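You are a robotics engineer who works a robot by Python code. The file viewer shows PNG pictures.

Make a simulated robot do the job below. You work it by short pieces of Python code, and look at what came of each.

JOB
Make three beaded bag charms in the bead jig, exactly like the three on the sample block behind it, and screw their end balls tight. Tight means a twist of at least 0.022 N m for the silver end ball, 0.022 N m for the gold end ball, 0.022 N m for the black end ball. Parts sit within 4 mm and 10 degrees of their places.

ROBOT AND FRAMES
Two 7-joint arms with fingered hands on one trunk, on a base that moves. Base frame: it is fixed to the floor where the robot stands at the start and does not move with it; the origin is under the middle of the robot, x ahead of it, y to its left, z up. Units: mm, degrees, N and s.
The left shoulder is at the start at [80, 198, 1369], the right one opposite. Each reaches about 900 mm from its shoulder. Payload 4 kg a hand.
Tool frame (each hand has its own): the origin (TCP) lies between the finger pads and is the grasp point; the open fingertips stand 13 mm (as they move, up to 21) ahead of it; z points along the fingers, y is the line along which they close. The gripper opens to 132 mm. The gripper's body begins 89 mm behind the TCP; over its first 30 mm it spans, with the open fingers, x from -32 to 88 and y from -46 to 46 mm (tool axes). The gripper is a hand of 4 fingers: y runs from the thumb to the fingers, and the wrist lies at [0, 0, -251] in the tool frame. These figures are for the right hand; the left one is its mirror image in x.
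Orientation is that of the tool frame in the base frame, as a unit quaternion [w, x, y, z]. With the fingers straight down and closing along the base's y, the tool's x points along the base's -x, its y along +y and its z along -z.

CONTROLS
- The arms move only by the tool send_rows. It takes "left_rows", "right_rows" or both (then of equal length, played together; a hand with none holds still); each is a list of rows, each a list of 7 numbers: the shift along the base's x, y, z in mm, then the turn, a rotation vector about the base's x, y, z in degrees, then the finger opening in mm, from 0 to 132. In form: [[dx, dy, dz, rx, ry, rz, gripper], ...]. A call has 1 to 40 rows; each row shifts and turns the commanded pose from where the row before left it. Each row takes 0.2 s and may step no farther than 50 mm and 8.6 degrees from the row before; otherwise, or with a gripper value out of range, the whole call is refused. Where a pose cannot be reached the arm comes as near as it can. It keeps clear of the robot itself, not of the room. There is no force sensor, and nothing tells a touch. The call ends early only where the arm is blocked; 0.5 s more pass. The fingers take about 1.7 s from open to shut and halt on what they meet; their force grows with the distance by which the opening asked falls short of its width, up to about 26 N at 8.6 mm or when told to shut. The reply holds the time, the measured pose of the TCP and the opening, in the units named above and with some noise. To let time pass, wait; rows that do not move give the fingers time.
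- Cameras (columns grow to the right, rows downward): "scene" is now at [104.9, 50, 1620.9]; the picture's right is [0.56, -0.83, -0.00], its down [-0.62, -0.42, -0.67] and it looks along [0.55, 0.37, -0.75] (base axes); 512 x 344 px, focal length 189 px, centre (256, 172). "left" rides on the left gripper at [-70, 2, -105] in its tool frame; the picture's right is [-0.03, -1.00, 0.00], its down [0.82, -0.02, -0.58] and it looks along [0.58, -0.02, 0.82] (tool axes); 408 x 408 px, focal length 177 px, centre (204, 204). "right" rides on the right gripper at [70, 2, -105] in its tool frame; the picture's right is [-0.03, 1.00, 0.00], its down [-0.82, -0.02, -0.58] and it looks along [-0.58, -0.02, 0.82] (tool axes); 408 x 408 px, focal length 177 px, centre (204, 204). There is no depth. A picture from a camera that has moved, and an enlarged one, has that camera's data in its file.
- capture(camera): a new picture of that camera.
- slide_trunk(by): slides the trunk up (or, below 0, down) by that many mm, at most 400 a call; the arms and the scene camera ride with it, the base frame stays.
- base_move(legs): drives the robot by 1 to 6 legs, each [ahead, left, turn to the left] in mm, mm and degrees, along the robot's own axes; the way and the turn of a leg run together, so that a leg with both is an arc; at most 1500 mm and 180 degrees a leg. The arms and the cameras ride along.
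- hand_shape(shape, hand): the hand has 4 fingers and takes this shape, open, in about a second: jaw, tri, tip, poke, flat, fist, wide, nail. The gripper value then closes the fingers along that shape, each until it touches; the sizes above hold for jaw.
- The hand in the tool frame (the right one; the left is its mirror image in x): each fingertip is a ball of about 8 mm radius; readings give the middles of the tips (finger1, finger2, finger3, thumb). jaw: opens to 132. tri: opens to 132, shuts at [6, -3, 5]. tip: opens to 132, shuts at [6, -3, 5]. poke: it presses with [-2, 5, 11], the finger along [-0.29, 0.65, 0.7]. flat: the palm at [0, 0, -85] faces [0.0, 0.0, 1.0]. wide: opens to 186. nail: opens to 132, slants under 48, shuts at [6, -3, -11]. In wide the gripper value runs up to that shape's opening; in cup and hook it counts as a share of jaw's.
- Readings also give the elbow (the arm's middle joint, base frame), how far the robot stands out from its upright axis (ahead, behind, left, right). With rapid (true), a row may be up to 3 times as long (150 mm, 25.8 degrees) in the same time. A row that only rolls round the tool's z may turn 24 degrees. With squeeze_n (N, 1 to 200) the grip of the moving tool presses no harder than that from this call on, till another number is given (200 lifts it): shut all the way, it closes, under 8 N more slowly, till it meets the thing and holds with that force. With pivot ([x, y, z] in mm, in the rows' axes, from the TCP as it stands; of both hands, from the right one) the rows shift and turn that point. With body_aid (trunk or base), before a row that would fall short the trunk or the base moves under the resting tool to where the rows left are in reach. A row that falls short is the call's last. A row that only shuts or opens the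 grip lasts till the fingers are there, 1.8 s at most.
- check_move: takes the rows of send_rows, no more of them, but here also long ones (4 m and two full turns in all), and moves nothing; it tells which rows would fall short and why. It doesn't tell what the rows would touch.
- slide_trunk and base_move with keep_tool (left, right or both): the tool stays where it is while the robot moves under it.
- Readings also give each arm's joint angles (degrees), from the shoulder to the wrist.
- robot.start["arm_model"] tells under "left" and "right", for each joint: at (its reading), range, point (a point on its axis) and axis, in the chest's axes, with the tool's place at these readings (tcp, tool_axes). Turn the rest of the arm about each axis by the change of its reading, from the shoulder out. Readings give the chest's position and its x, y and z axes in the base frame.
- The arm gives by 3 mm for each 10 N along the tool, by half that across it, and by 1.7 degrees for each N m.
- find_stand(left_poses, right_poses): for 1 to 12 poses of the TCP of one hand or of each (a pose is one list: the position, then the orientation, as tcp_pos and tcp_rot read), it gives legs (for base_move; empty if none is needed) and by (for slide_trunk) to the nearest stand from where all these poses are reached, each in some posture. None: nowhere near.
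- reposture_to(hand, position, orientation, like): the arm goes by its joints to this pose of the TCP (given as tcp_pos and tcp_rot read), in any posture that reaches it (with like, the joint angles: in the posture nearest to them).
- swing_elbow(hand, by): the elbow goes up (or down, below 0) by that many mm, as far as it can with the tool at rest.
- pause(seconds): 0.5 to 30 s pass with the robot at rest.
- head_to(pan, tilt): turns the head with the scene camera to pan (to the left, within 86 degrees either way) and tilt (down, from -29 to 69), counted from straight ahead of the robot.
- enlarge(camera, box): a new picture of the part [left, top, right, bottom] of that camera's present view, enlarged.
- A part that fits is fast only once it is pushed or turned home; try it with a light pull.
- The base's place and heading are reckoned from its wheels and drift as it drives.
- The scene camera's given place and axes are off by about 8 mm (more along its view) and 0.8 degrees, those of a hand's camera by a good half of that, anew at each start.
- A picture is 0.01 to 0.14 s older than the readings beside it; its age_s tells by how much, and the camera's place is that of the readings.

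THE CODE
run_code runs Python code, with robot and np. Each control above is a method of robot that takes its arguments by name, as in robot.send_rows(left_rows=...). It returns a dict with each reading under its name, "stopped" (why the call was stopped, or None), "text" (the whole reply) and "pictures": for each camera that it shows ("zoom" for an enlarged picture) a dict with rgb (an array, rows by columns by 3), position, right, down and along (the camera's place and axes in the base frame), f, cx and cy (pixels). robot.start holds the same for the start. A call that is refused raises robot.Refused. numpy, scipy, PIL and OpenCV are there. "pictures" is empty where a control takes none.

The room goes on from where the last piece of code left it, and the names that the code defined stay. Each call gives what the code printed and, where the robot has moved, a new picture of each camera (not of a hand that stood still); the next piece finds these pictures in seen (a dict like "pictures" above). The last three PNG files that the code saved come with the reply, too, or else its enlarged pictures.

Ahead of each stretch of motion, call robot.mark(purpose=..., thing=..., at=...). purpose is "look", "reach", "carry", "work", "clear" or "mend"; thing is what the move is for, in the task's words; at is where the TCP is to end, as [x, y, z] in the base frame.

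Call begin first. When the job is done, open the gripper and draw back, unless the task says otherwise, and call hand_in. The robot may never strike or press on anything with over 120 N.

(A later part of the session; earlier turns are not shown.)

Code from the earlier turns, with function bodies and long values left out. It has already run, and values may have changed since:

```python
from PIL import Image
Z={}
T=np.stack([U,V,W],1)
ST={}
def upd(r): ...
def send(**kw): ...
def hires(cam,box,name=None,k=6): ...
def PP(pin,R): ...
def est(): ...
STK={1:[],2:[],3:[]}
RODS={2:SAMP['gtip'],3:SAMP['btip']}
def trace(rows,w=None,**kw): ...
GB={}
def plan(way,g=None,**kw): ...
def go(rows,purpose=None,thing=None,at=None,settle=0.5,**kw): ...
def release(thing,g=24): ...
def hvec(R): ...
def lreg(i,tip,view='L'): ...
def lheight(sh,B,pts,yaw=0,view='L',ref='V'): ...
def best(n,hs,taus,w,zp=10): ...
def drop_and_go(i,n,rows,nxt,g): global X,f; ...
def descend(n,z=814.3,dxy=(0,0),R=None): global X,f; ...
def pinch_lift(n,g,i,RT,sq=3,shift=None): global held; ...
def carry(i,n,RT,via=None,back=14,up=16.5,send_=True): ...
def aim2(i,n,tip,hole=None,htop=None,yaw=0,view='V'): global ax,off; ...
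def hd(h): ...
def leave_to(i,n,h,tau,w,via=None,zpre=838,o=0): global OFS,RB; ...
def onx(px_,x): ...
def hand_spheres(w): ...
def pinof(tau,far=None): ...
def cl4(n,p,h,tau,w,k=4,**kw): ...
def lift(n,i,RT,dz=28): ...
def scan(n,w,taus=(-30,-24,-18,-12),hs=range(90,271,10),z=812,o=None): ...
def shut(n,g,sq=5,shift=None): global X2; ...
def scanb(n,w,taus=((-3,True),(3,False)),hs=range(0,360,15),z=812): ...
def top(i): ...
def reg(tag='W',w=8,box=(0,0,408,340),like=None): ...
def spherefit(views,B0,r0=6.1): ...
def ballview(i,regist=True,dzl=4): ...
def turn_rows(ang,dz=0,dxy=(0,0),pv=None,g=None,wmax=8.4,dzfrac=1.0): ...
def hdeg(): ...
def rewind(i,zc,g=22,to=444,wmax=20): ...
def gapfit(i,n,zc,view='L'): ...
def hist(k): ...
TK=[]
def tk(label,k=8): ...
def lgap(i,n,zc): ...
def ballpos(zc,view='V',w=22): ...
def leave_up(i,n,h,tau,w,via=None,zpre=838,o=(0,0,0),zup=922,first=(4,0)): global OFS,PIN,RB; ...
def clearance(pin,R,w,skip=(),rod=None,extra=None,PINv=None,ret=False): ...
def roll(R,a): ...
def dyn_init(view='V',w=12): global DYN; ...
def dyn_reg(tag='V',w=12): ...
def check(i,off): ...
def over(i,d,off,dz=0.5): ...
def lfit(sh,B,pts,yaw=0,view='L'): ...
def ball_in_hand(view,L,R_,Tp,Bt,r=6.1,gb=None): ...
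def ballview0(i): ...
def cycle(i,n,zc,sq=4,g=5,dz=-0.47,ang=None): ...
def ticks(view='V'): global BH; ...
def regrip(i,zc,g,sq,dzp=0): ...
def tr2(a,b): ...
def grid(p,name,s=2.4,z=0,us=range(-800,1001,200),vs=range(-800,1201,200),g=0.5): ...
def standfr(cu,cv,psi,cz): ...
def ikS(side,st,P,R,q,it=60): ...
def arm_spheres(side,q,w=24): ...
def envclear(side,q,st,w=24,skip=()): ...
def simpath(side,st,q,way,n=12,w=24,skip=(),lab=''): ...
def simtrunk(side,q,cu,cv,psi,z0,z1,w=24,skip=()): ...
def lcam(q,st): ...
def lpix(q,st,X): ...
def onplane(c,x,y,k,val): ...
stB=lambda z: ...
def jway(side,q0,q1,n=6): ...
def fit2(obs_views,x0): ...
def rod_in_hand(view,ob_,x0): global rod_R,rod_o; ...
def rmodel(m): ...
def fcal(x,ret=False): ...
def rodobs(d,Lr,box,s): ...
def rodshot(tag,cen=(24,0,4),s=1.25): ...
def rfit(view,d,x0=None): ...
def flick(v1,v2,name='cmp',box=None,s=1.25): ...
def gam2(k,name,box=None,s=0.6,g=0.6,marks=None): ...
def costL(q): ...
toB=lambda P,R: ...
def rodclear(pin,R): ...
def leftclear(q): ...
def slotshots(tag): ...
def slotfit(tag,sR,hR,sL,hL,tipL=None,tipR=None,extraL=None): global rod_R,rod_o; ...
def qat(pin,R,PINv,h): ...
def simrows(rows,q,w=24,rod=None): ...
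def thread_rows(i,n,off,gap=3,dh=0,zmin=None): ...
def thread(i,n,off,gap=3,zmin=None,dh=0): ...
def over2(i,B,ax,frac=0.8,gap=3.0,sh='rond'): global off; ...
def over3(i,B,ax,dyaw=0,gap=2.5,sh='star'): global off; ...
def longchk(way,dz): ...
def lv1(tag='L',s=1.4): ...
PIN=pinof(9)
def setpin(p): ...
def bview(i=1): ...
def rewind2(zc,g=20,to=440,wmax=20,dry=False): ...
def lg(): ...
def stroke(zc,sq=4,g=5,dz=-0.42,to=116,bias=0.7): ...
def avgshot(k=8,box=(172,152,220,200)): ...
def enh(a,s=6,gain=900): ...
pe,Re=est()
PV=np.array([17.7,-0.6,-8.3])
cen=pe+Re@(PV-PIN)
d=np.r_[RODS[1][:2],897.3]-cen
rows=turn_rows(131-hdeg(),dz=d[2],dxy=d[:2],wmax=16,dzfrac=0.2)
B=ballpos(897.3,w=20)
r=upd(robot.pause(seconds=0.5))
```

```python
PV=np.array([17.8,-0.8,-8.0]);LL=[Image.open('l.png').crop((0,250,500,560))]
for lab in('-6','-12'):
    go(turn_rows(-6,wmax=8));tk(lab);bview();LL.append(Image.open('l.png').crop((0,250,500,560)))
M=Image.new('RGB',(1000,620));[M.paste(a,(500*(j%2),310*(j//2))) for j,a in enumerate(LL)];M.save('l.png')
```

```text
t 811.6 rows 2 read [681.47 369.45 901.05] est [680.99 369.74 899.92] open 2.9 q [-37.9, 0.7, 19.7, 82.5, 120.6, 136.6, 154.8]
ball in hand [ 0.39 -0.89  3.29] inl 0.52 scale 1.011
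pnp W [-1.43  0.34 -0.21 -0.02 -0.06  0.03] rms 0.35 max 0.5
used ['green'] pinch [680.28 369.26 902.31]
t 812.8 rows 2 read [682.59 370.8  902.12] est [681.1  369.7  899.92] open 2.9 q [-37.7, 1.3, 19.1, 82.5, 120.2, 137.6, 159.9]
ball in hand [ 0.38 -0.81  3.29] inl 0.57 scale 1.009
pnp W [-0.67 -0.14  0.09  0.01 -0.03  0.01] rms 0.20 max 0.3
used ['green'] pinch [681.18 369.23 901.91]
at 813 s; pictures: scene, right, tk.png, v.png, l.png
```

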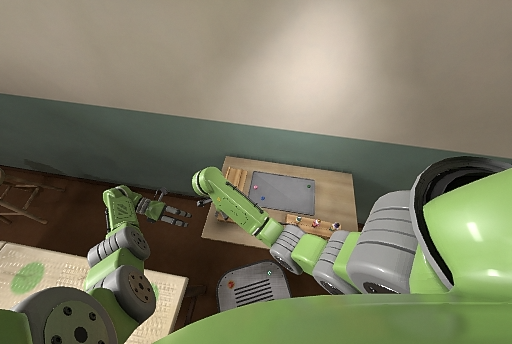

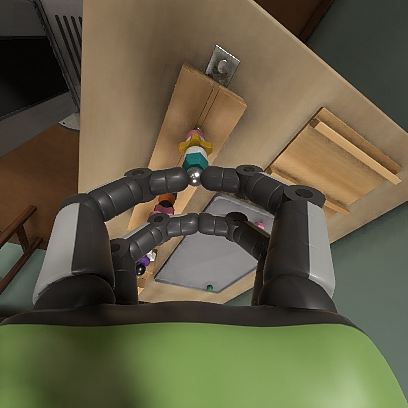

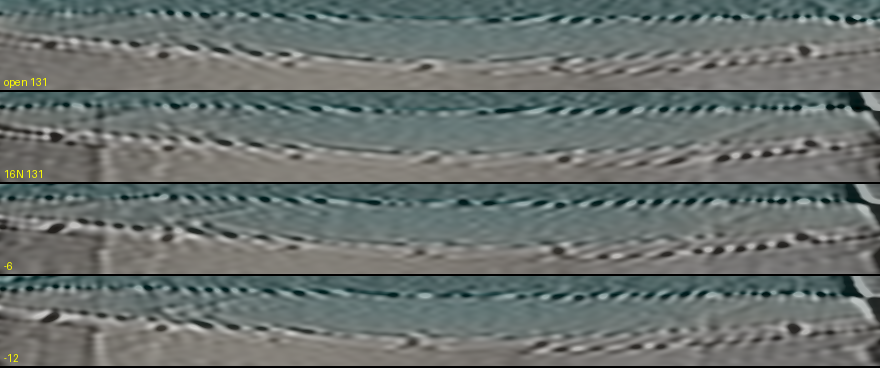

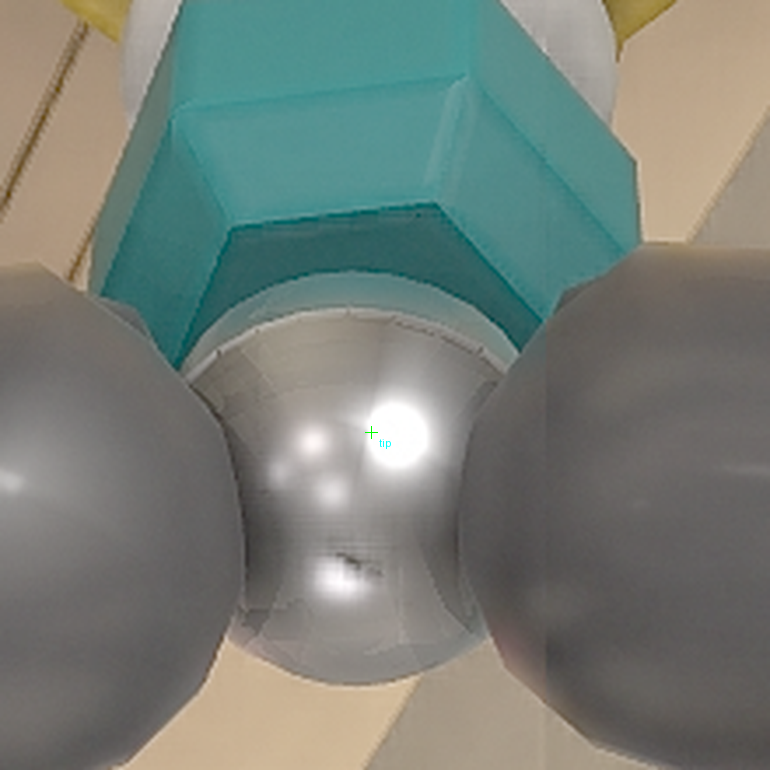

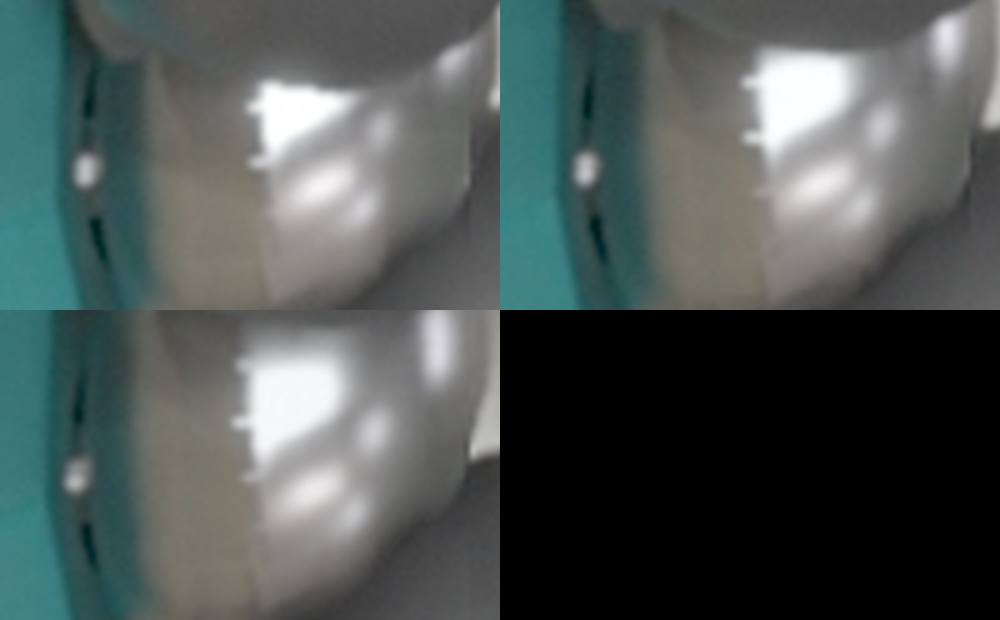

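```python
def tw(lab,a=-6):
    go(turn_rows(a,wmax=8));tk(lab);bview();LL.append(Image.open('l.png').crop((0,250,500,560)))
    L=LL[-4:];M=Image.new('RGB',(1000,620));[M.paste(a_,(500*(j%2),310*(j//2))) for j,a_ in enumerate(L)];M.save('l.png')
print(robot.start['arm_model']['right']['range'] if 'range' in robot.start['arm_model']['right'] else robot.start['arm_model']['right'])
tw('-18')
```

```text
[[-107.0, 107.0], [-66.0, 124.0], [-26.0, 95.0], [2.0, 147.0], [-164.0, 164.0], [-164.0, 164.0], [-172.0, 172.0]]
t 814.0 rows 2 read [681.88 370.43 901.95] est [681.2  369.66 899.92] open 2.9 q [-37.3, 1.8, 18.6, 82.5, 120.2, 138.8, 164.6]
ball in hand [ 0.35 -0.91  3.27] inl 0.53 scale 1.008
pnp W [-1.03  0.19  0.02 -0.01 -0.05  0.02] rms 0.27 max 0.4
used ['green'] pinch [681.64 370.13 901.7 ]
at 814 s; pictures: scene, right, tk.png, v.png, l.png
```

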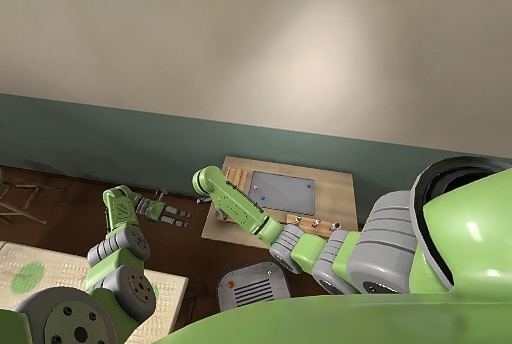

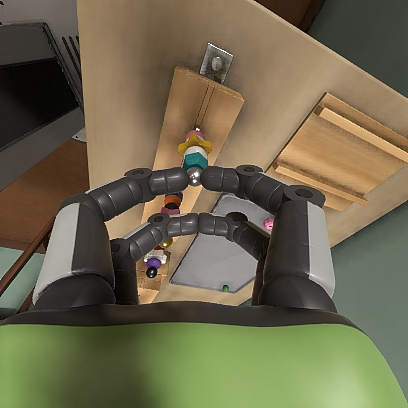

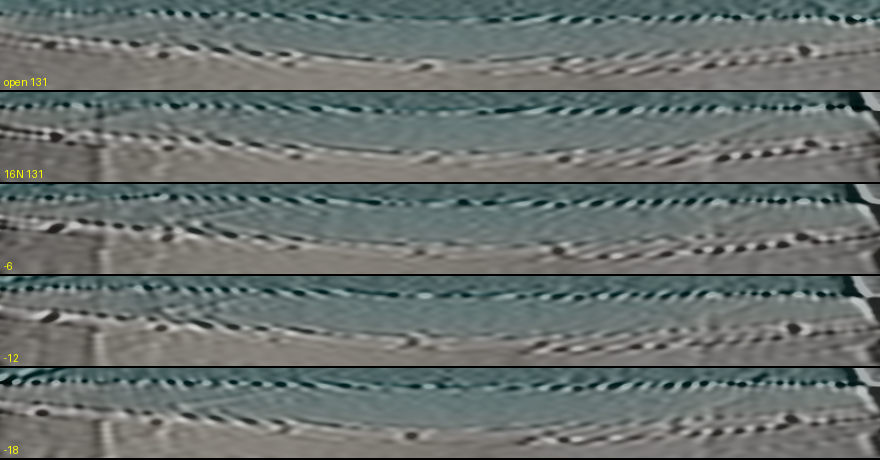

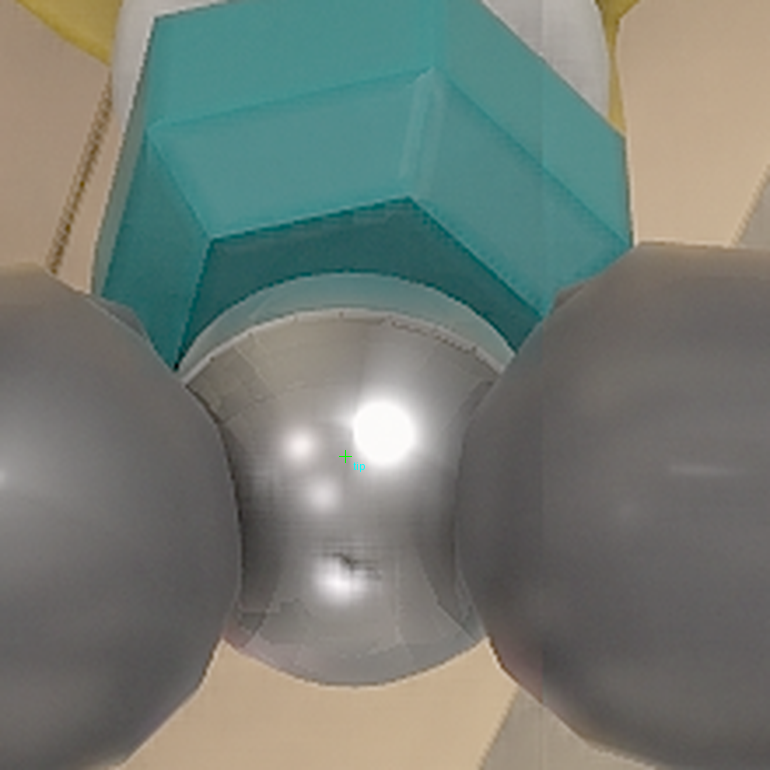

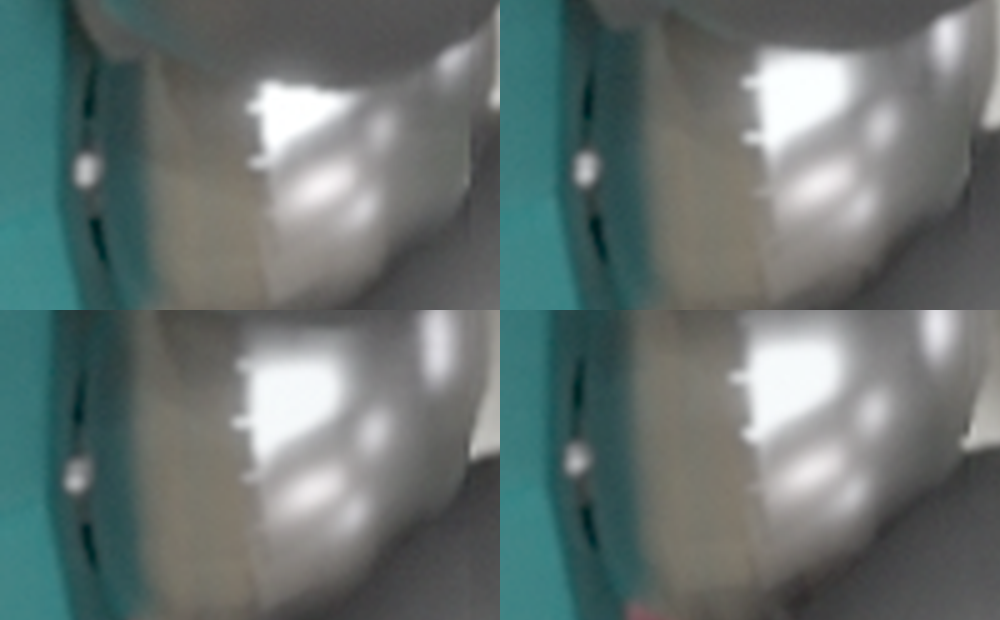

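```python
r=send(right_rows=[[0,0,0,0,0,0,20]]);r=upd(robot.pause(seconds=0.5));bview();B=ballpos(897.3,w=20);tk('open 113')
pe,Re=est();RODS[1][:2]=(B-0.7*hvec(Re))[:2];PV=np.array([17.7,-0.7,-8.3])
cen=pe+Re@(PV-PIN);d=np.r_[RODS[1][:2],897.3]-cen;print(d)
rows=turn_rows(165-hdeg(),dz=d[2],dxy=d[:2],wmax=16,dzfrac=0.3);print(min(trace(rows,rod=1)))
go(rows,rapid=True);bview();B=ballpos(897.3,w=20);tk('open 165')
```

```text
pnp W [-0.91 -0.87  0.48  0.05 -0.05  0.01] rms 0.34 max 0.3
used ['green'] pinch [681.43 369.83 900.62]
ball [680.41 369.79 897.3 ] in hand [ 0.84 -0.67  2.52] inl 0.85 scale 1.017
ball in hand [ 0.43 -0.76  3.32] inl 0.57 scale 1.028
[-0.15  0.43 -0.  ]
(4, 'rod2')
t 817.8 rows 5 read [681.99 370.82 901.58] est [680.16 370.02 899.92] open 19.7 q [-38.3, -2.4, 21.3, 84.2, 126.7, 126.2, 122.3]
used [] pinch [680.92 371.86 899.98]
ball [680.14 368.73 897.3 ] in hand [ 0.11 -1.24  2.64] inl 0.90 scale 1.013
ball in hand [-0.01 -1.14  2.82] inl 0.48 scale 1.016
at 818 s; pictures: scene, right, v.png, l.png, tk.png
```

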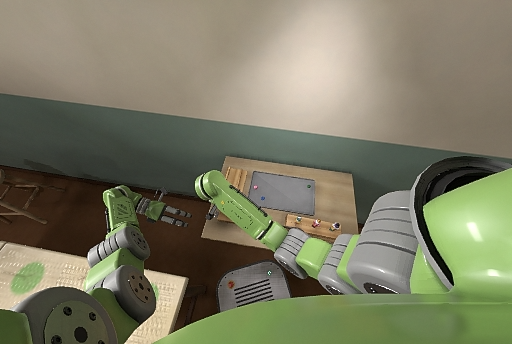

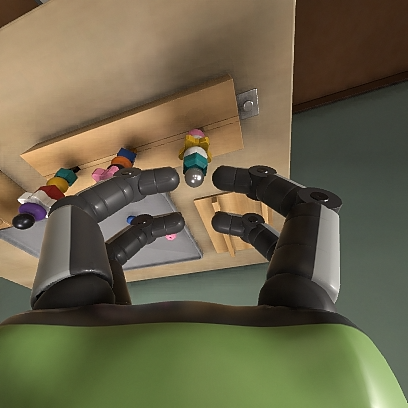

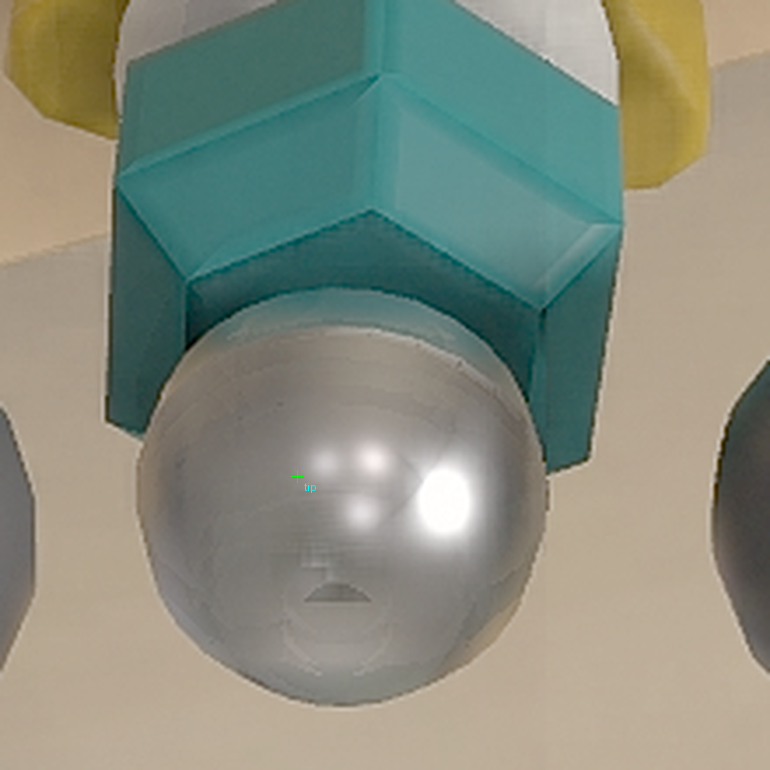

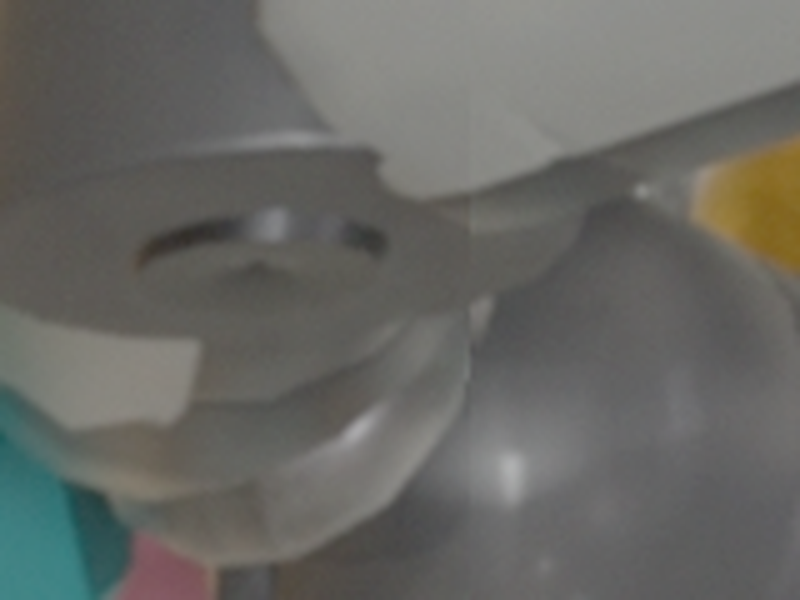

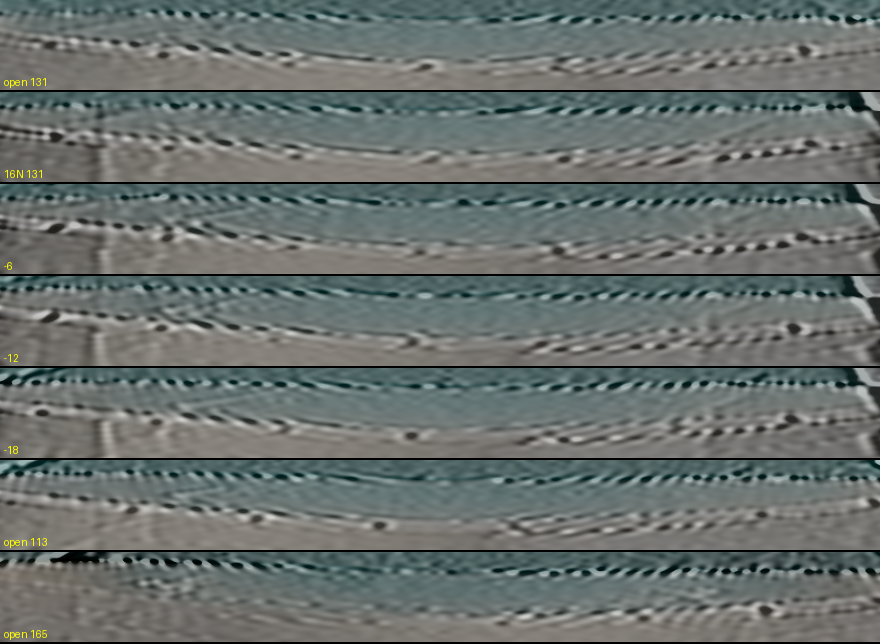

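```python
pe,Re=est();d=B-0.6*hvec(Re)-(pe+Re@(PV-PIN));print(d)
r=send(right_rows=[[*map(float,T@d),0,0,0,20],[0,0,0,0,0,0,20],[0,0,0,0,0,0,0]],squeeze_n=16);r=upd(robot.pause(seconds=0.5));print(r['right_opening'],r['right_fingertips'])
TK[:]=TK[-1:];tk('16N 165');PV=np.array([17.7,-0.8,-8.1])
go(turn_rows(-8,wmax=8.4));tk('-8')
go(turn_rows(-7,wmax=8.4));tk('-15');bview()
```

```text
[ 0.04 -0.57  0.  ]
3.1 [[17.9, 9.8, -11.2], [-18.3, 5.9, -12.1], [-17.4, -6.4, -12.2], [17.8, -12.2, -11.1]]
ball in hand [-0.07 -1.67  2.75] inl 0.45 scale 1.012
t 821.5 rows 3 read [680.41 371.13 900.84] est [680.34 369.51 899.92] open 2.4 q [-38.3, -2.0, 21.0, 84.2, 125.2, 128.3, 128.8]
ball in hand [-0.34 -1.51  2.83] inl 0.48 scale 1.015
t 823.1 rows 3 read [680.75 370.35 901.62] est [680.47 369.55 899.92] open 2.3 q [-38.6, -1.6, 20.6, 84.1, 123.8, 129.9, 134.8]
ball in hand [-0.99 -1.49  3.27] inl 0.53 scale 1.017
pnp W [-1.76  0.38 -0.09 -0.01 -0.04  0.01] rms 0.25 max 0.3
used ['pinkH'] pinch [678.74 368.74 900.79]
at 823 s; pictures: scene, right, tk.png, v.png, l.png
```

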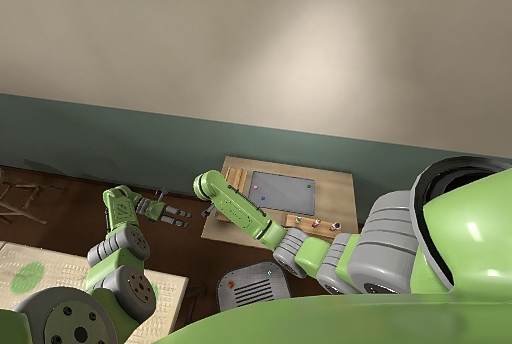

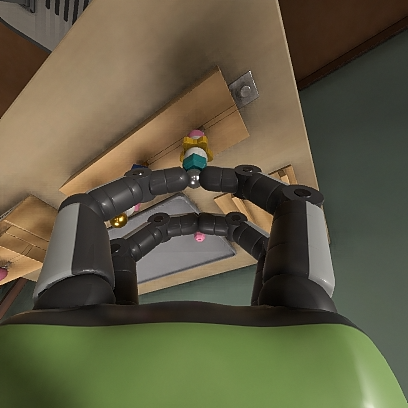

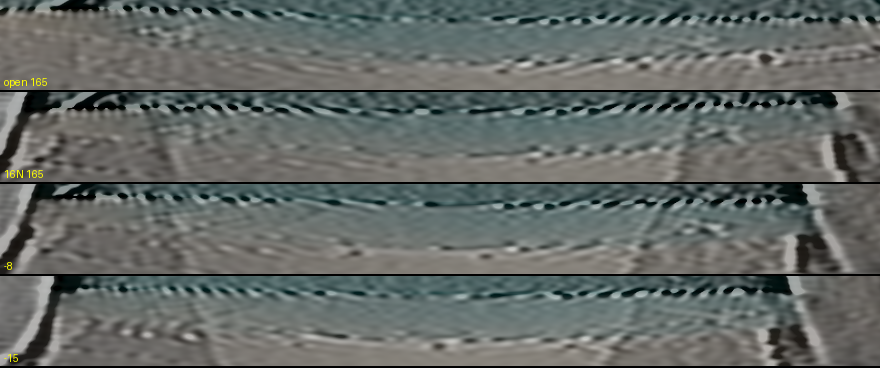

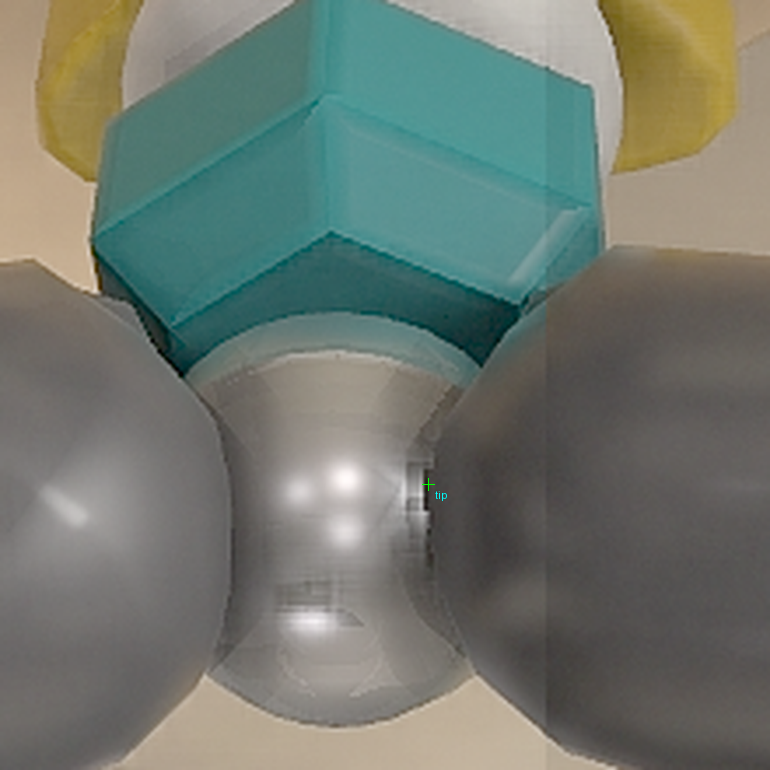

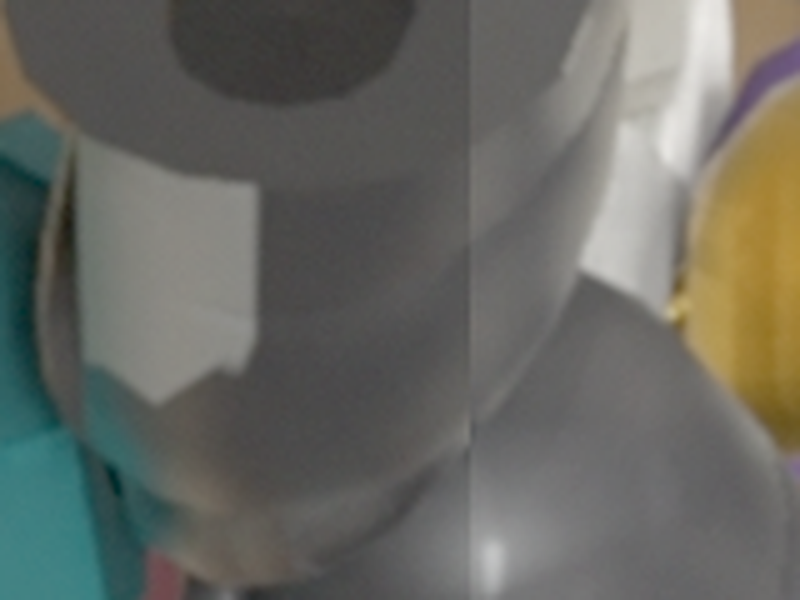

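```python
pe,Re=est();end=pe+[-25,-10,95]
robot.mark(purpose='clear',thing='silver end ball',at=[float(x) for x in PP(end,Re)[0]])
r=send(right_rows=[[0,0,0,0,0,0,20]],squeeze_n=4);r=upd(robot.pause(seconds=0.5));print(r['right_opening'])
bview();B=ballpos(897.3,w=20);tk('open 150')
```

```text
20.1
pnp W [-1.83  0.66 -0.13 -0.02 -0.04  0.01] rms 0.28 max 0.3
used ['pinkH'] pinch [678.84 368.65 900.91]
ball [681.47 369.66 897.3 ] in hand [-0.38  0.6   2.71] inl 0.97 scale 1.008
ball in hand [-0.48  0.52  2.89] inl 0.53 scale 1.013
at 825 s; pictures: scene, right, v.png, l.png, tk.png
```

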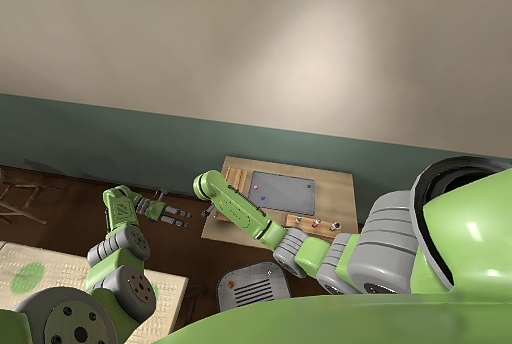

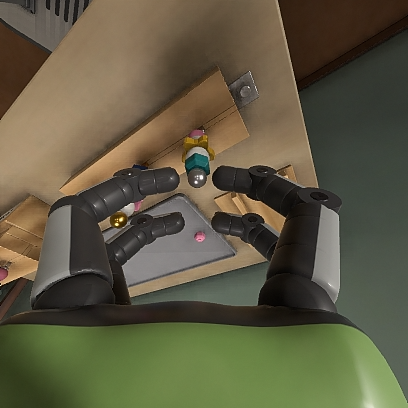

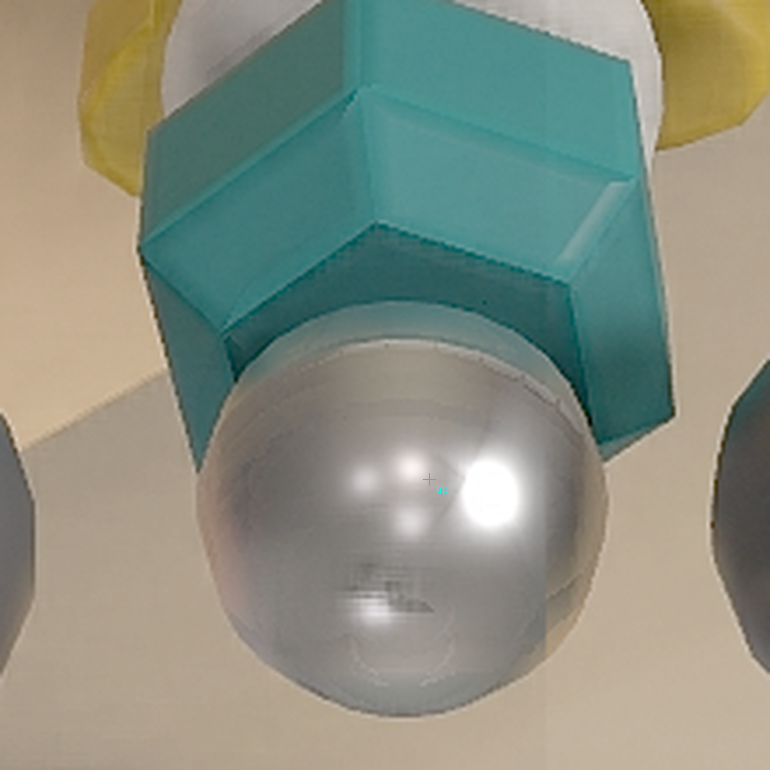

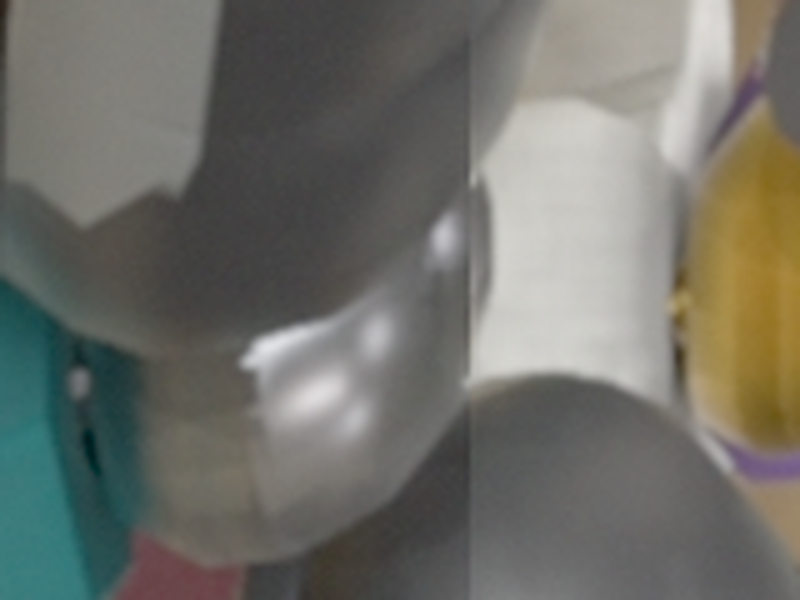

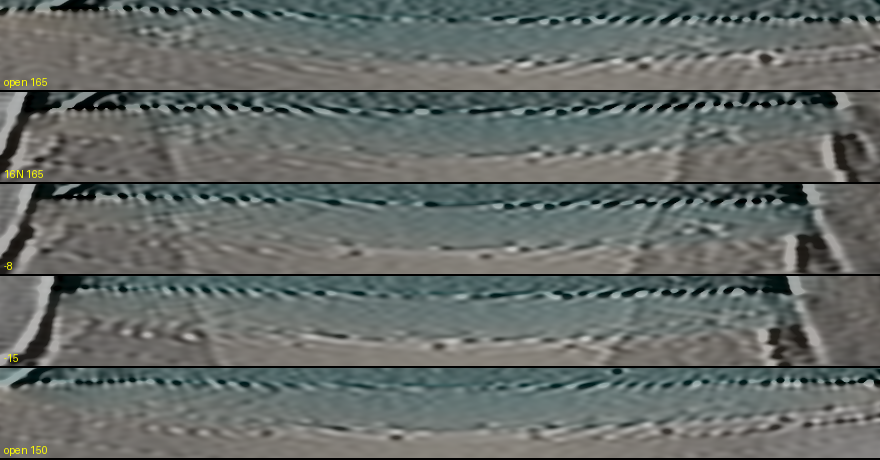

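```python
pe,Re=est();end=pe+[-60,-5,120]
rows=plan([(pe+[0.8,0.3,45],Re),(end,Re)],vmax=28)
z=np.cumsum([r_[2] for r_ in rows])
for r_,z_ in zip(rows,z): r_[6]=float(np.clip(20+(z_-35)*0.6,20,70))
print([(round(z_),round(r_[6])) for r_,z_ in zip(rows,z)],trace(rows,rod=1)[:8])
q=simrows(rows,np.array(ST['right_joint angles'],float),w=40,rod=1)
go(rows,'clear','silver end ball',PP(end,Re)[0],squeeze_n=200);lv1()
```

```text
[(10, 20), (33, 20), (56, 33), (76, 45), (97, 57), (113, 67), (120, 70)] [(9, 'rod2'), (12, 'rod2'), (20, 'rod2'), (30, 'rod2'), (37, 'rod2'), (47, 'rod2'), (53, 'rod2'), (63, 'rod2')]
[681. 370. 910.] [-39.  -2.  23.  84. 121. 133. 132.] e0 hand 5rod2 arm 112 left 91 J3 [  73. -202. -168.]
[680. 370. 933.] [-39.  -3.  27.  84. 117. 139. 128.] e0 hand 26rod2 arm 116 left 105 J3 [  70. -205. -168.]
[672. 369. 956.] [-40.  -7.  35.  83. 112. 145. 123.] e0 hand 45rod2 arm 123 left 116 J3 [  62. -212. -167.]
[656. 368. 976.] [-42. -12.  45.  80. 108. 150. 121.] e0 hand 64rod2 arm 136 left 120 J3 [  51. -223. -164.]
[639. 366. 997.] [-44. -18.  56.  75. 106. 153. 121.] e0 hand 85rod2 arm 153 left 109 J3 [  39. -236. -159.]
[ 626.  365. 1013.] [-46. -24.  67.  70. 106. 153. 123.] e0 hand 103rod2 arm 170 left 95 J3 [  30. -248. -154.]
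[ 620.  365. 1020.] [-47. -27.  73.  66. 108. 151. 126.] e0 hand 112rod2 arm 181 left 90 J3 [  25. -255. -150.]
t 827.5 rows 7 read [ 622.42  365.2  1020.66] est [ 620.47  364.55 1019.92] open 69.9 q [-46.6, -19.9, 58.0, 78.9, 94.5, 165.1, 112.0]
at 828 s; pictures: scene, right, l.png
```

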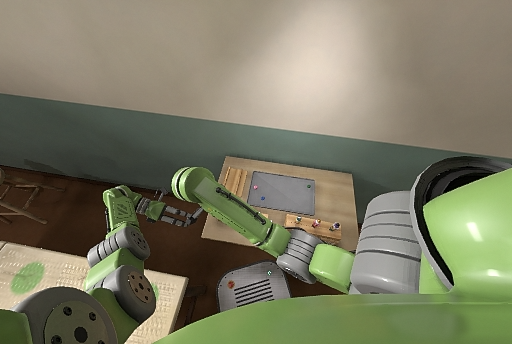

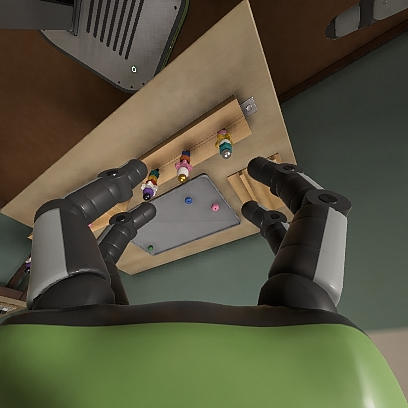

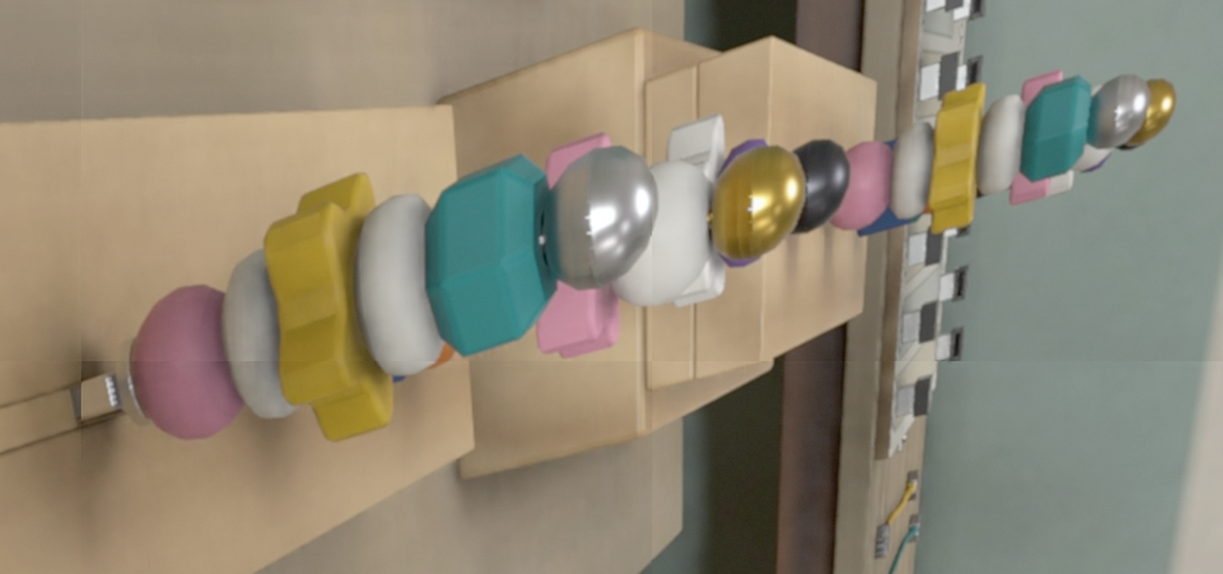

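```python
def up(a,s,gm=0.8): 
    im=Image.fromarray((255*(a/255.)**gm).astype(np.uint8));return im.resize((int(im.width*s),int(im.height*s)),Image.BICUBIC)
hires('right',[120,100,256,236],'F');up(Z['F']['rgb'],1.3).save('f1.png')
p=robot.enlarge(camera='scene',box=[280,200,350,247])['pictures']['zoom'];up(p['rgb'],2).save('f2.png')
p=robot.enlarge(camera='scene',box=[190,140,370,261])['pictures']['zoom'];up(p['rgb'],2).save('f3.png')
print(STK)
```

```text
{1: ['pinkR', 'white2', 'ystar', 'white1', 'teal2'], 2: ['blueC', 'orange', 'blackR', 'pstar', 'whiteR', 'gold'], 3: ['teal1', 'yellow', 'red', 'wstar', 'purple', 'black']}
at 828 s; pictures: f1.png, f2.png, f3.png
```

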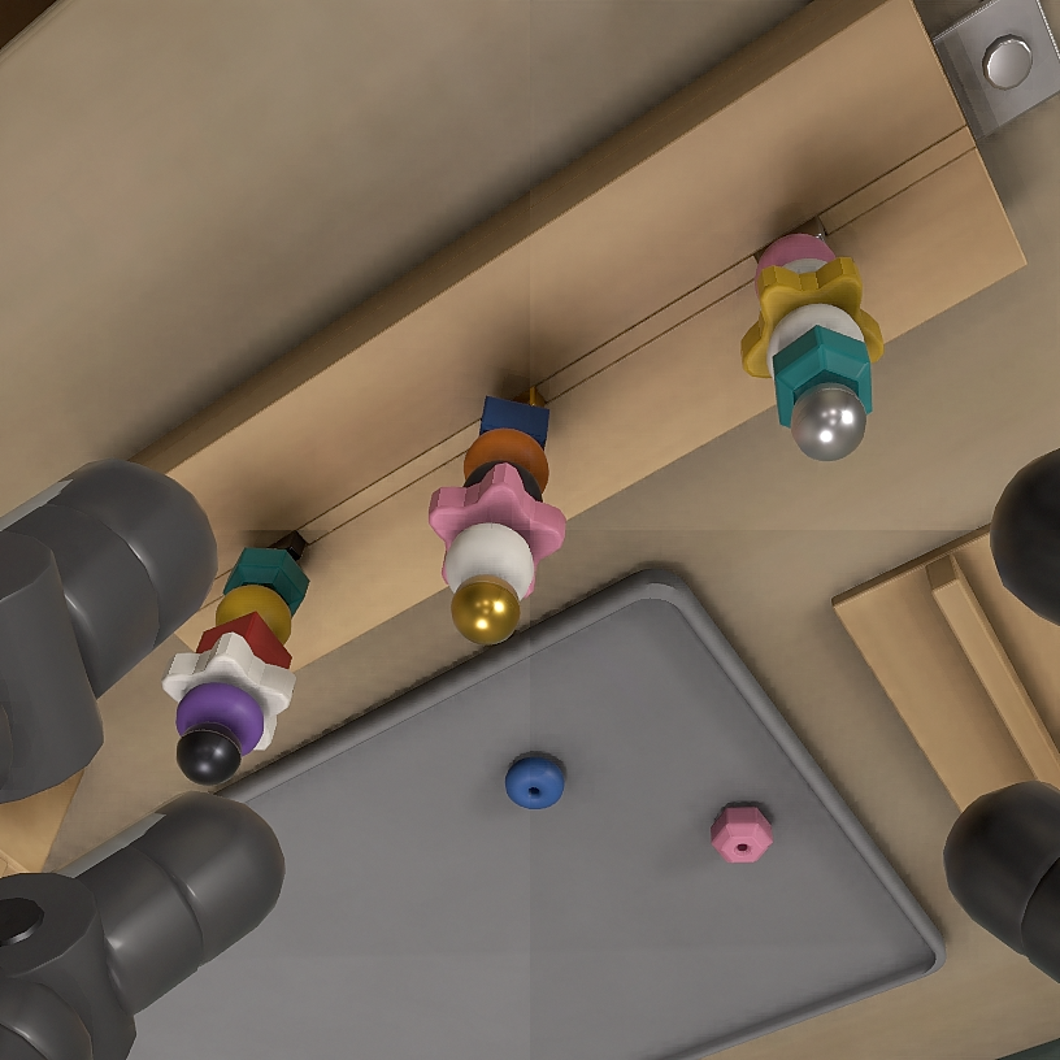

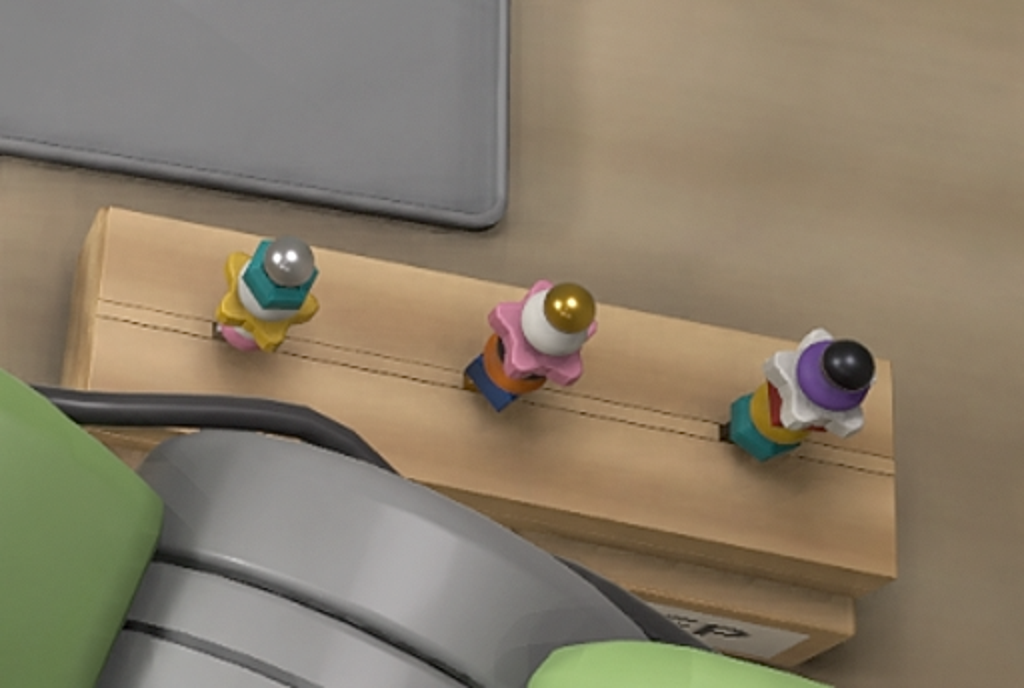

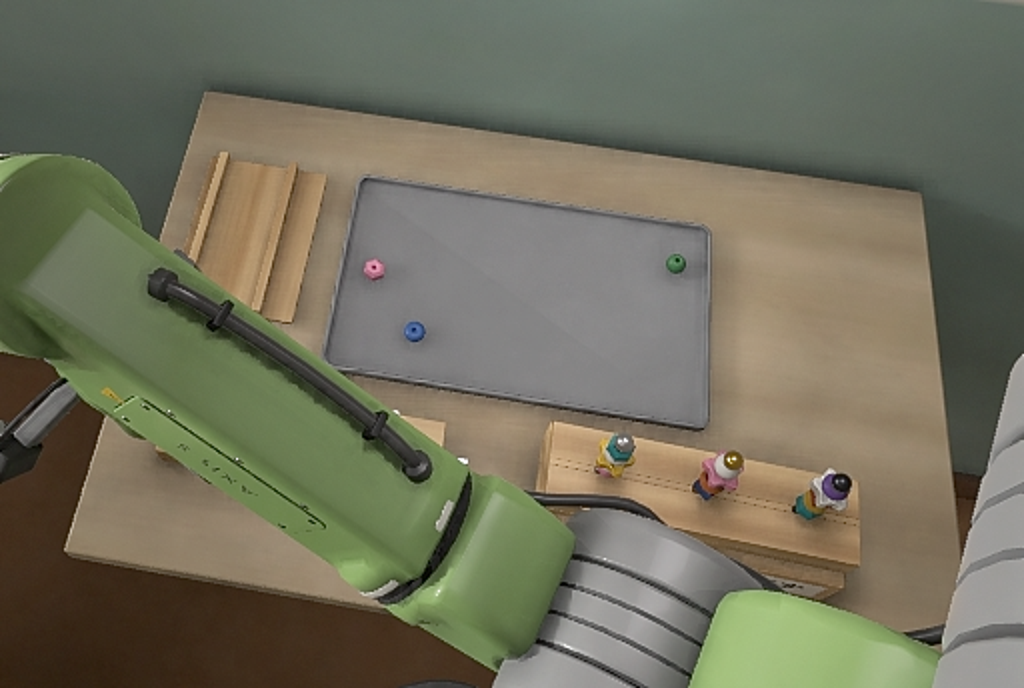

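Request:
hand_in()

```text
Handed in.
```

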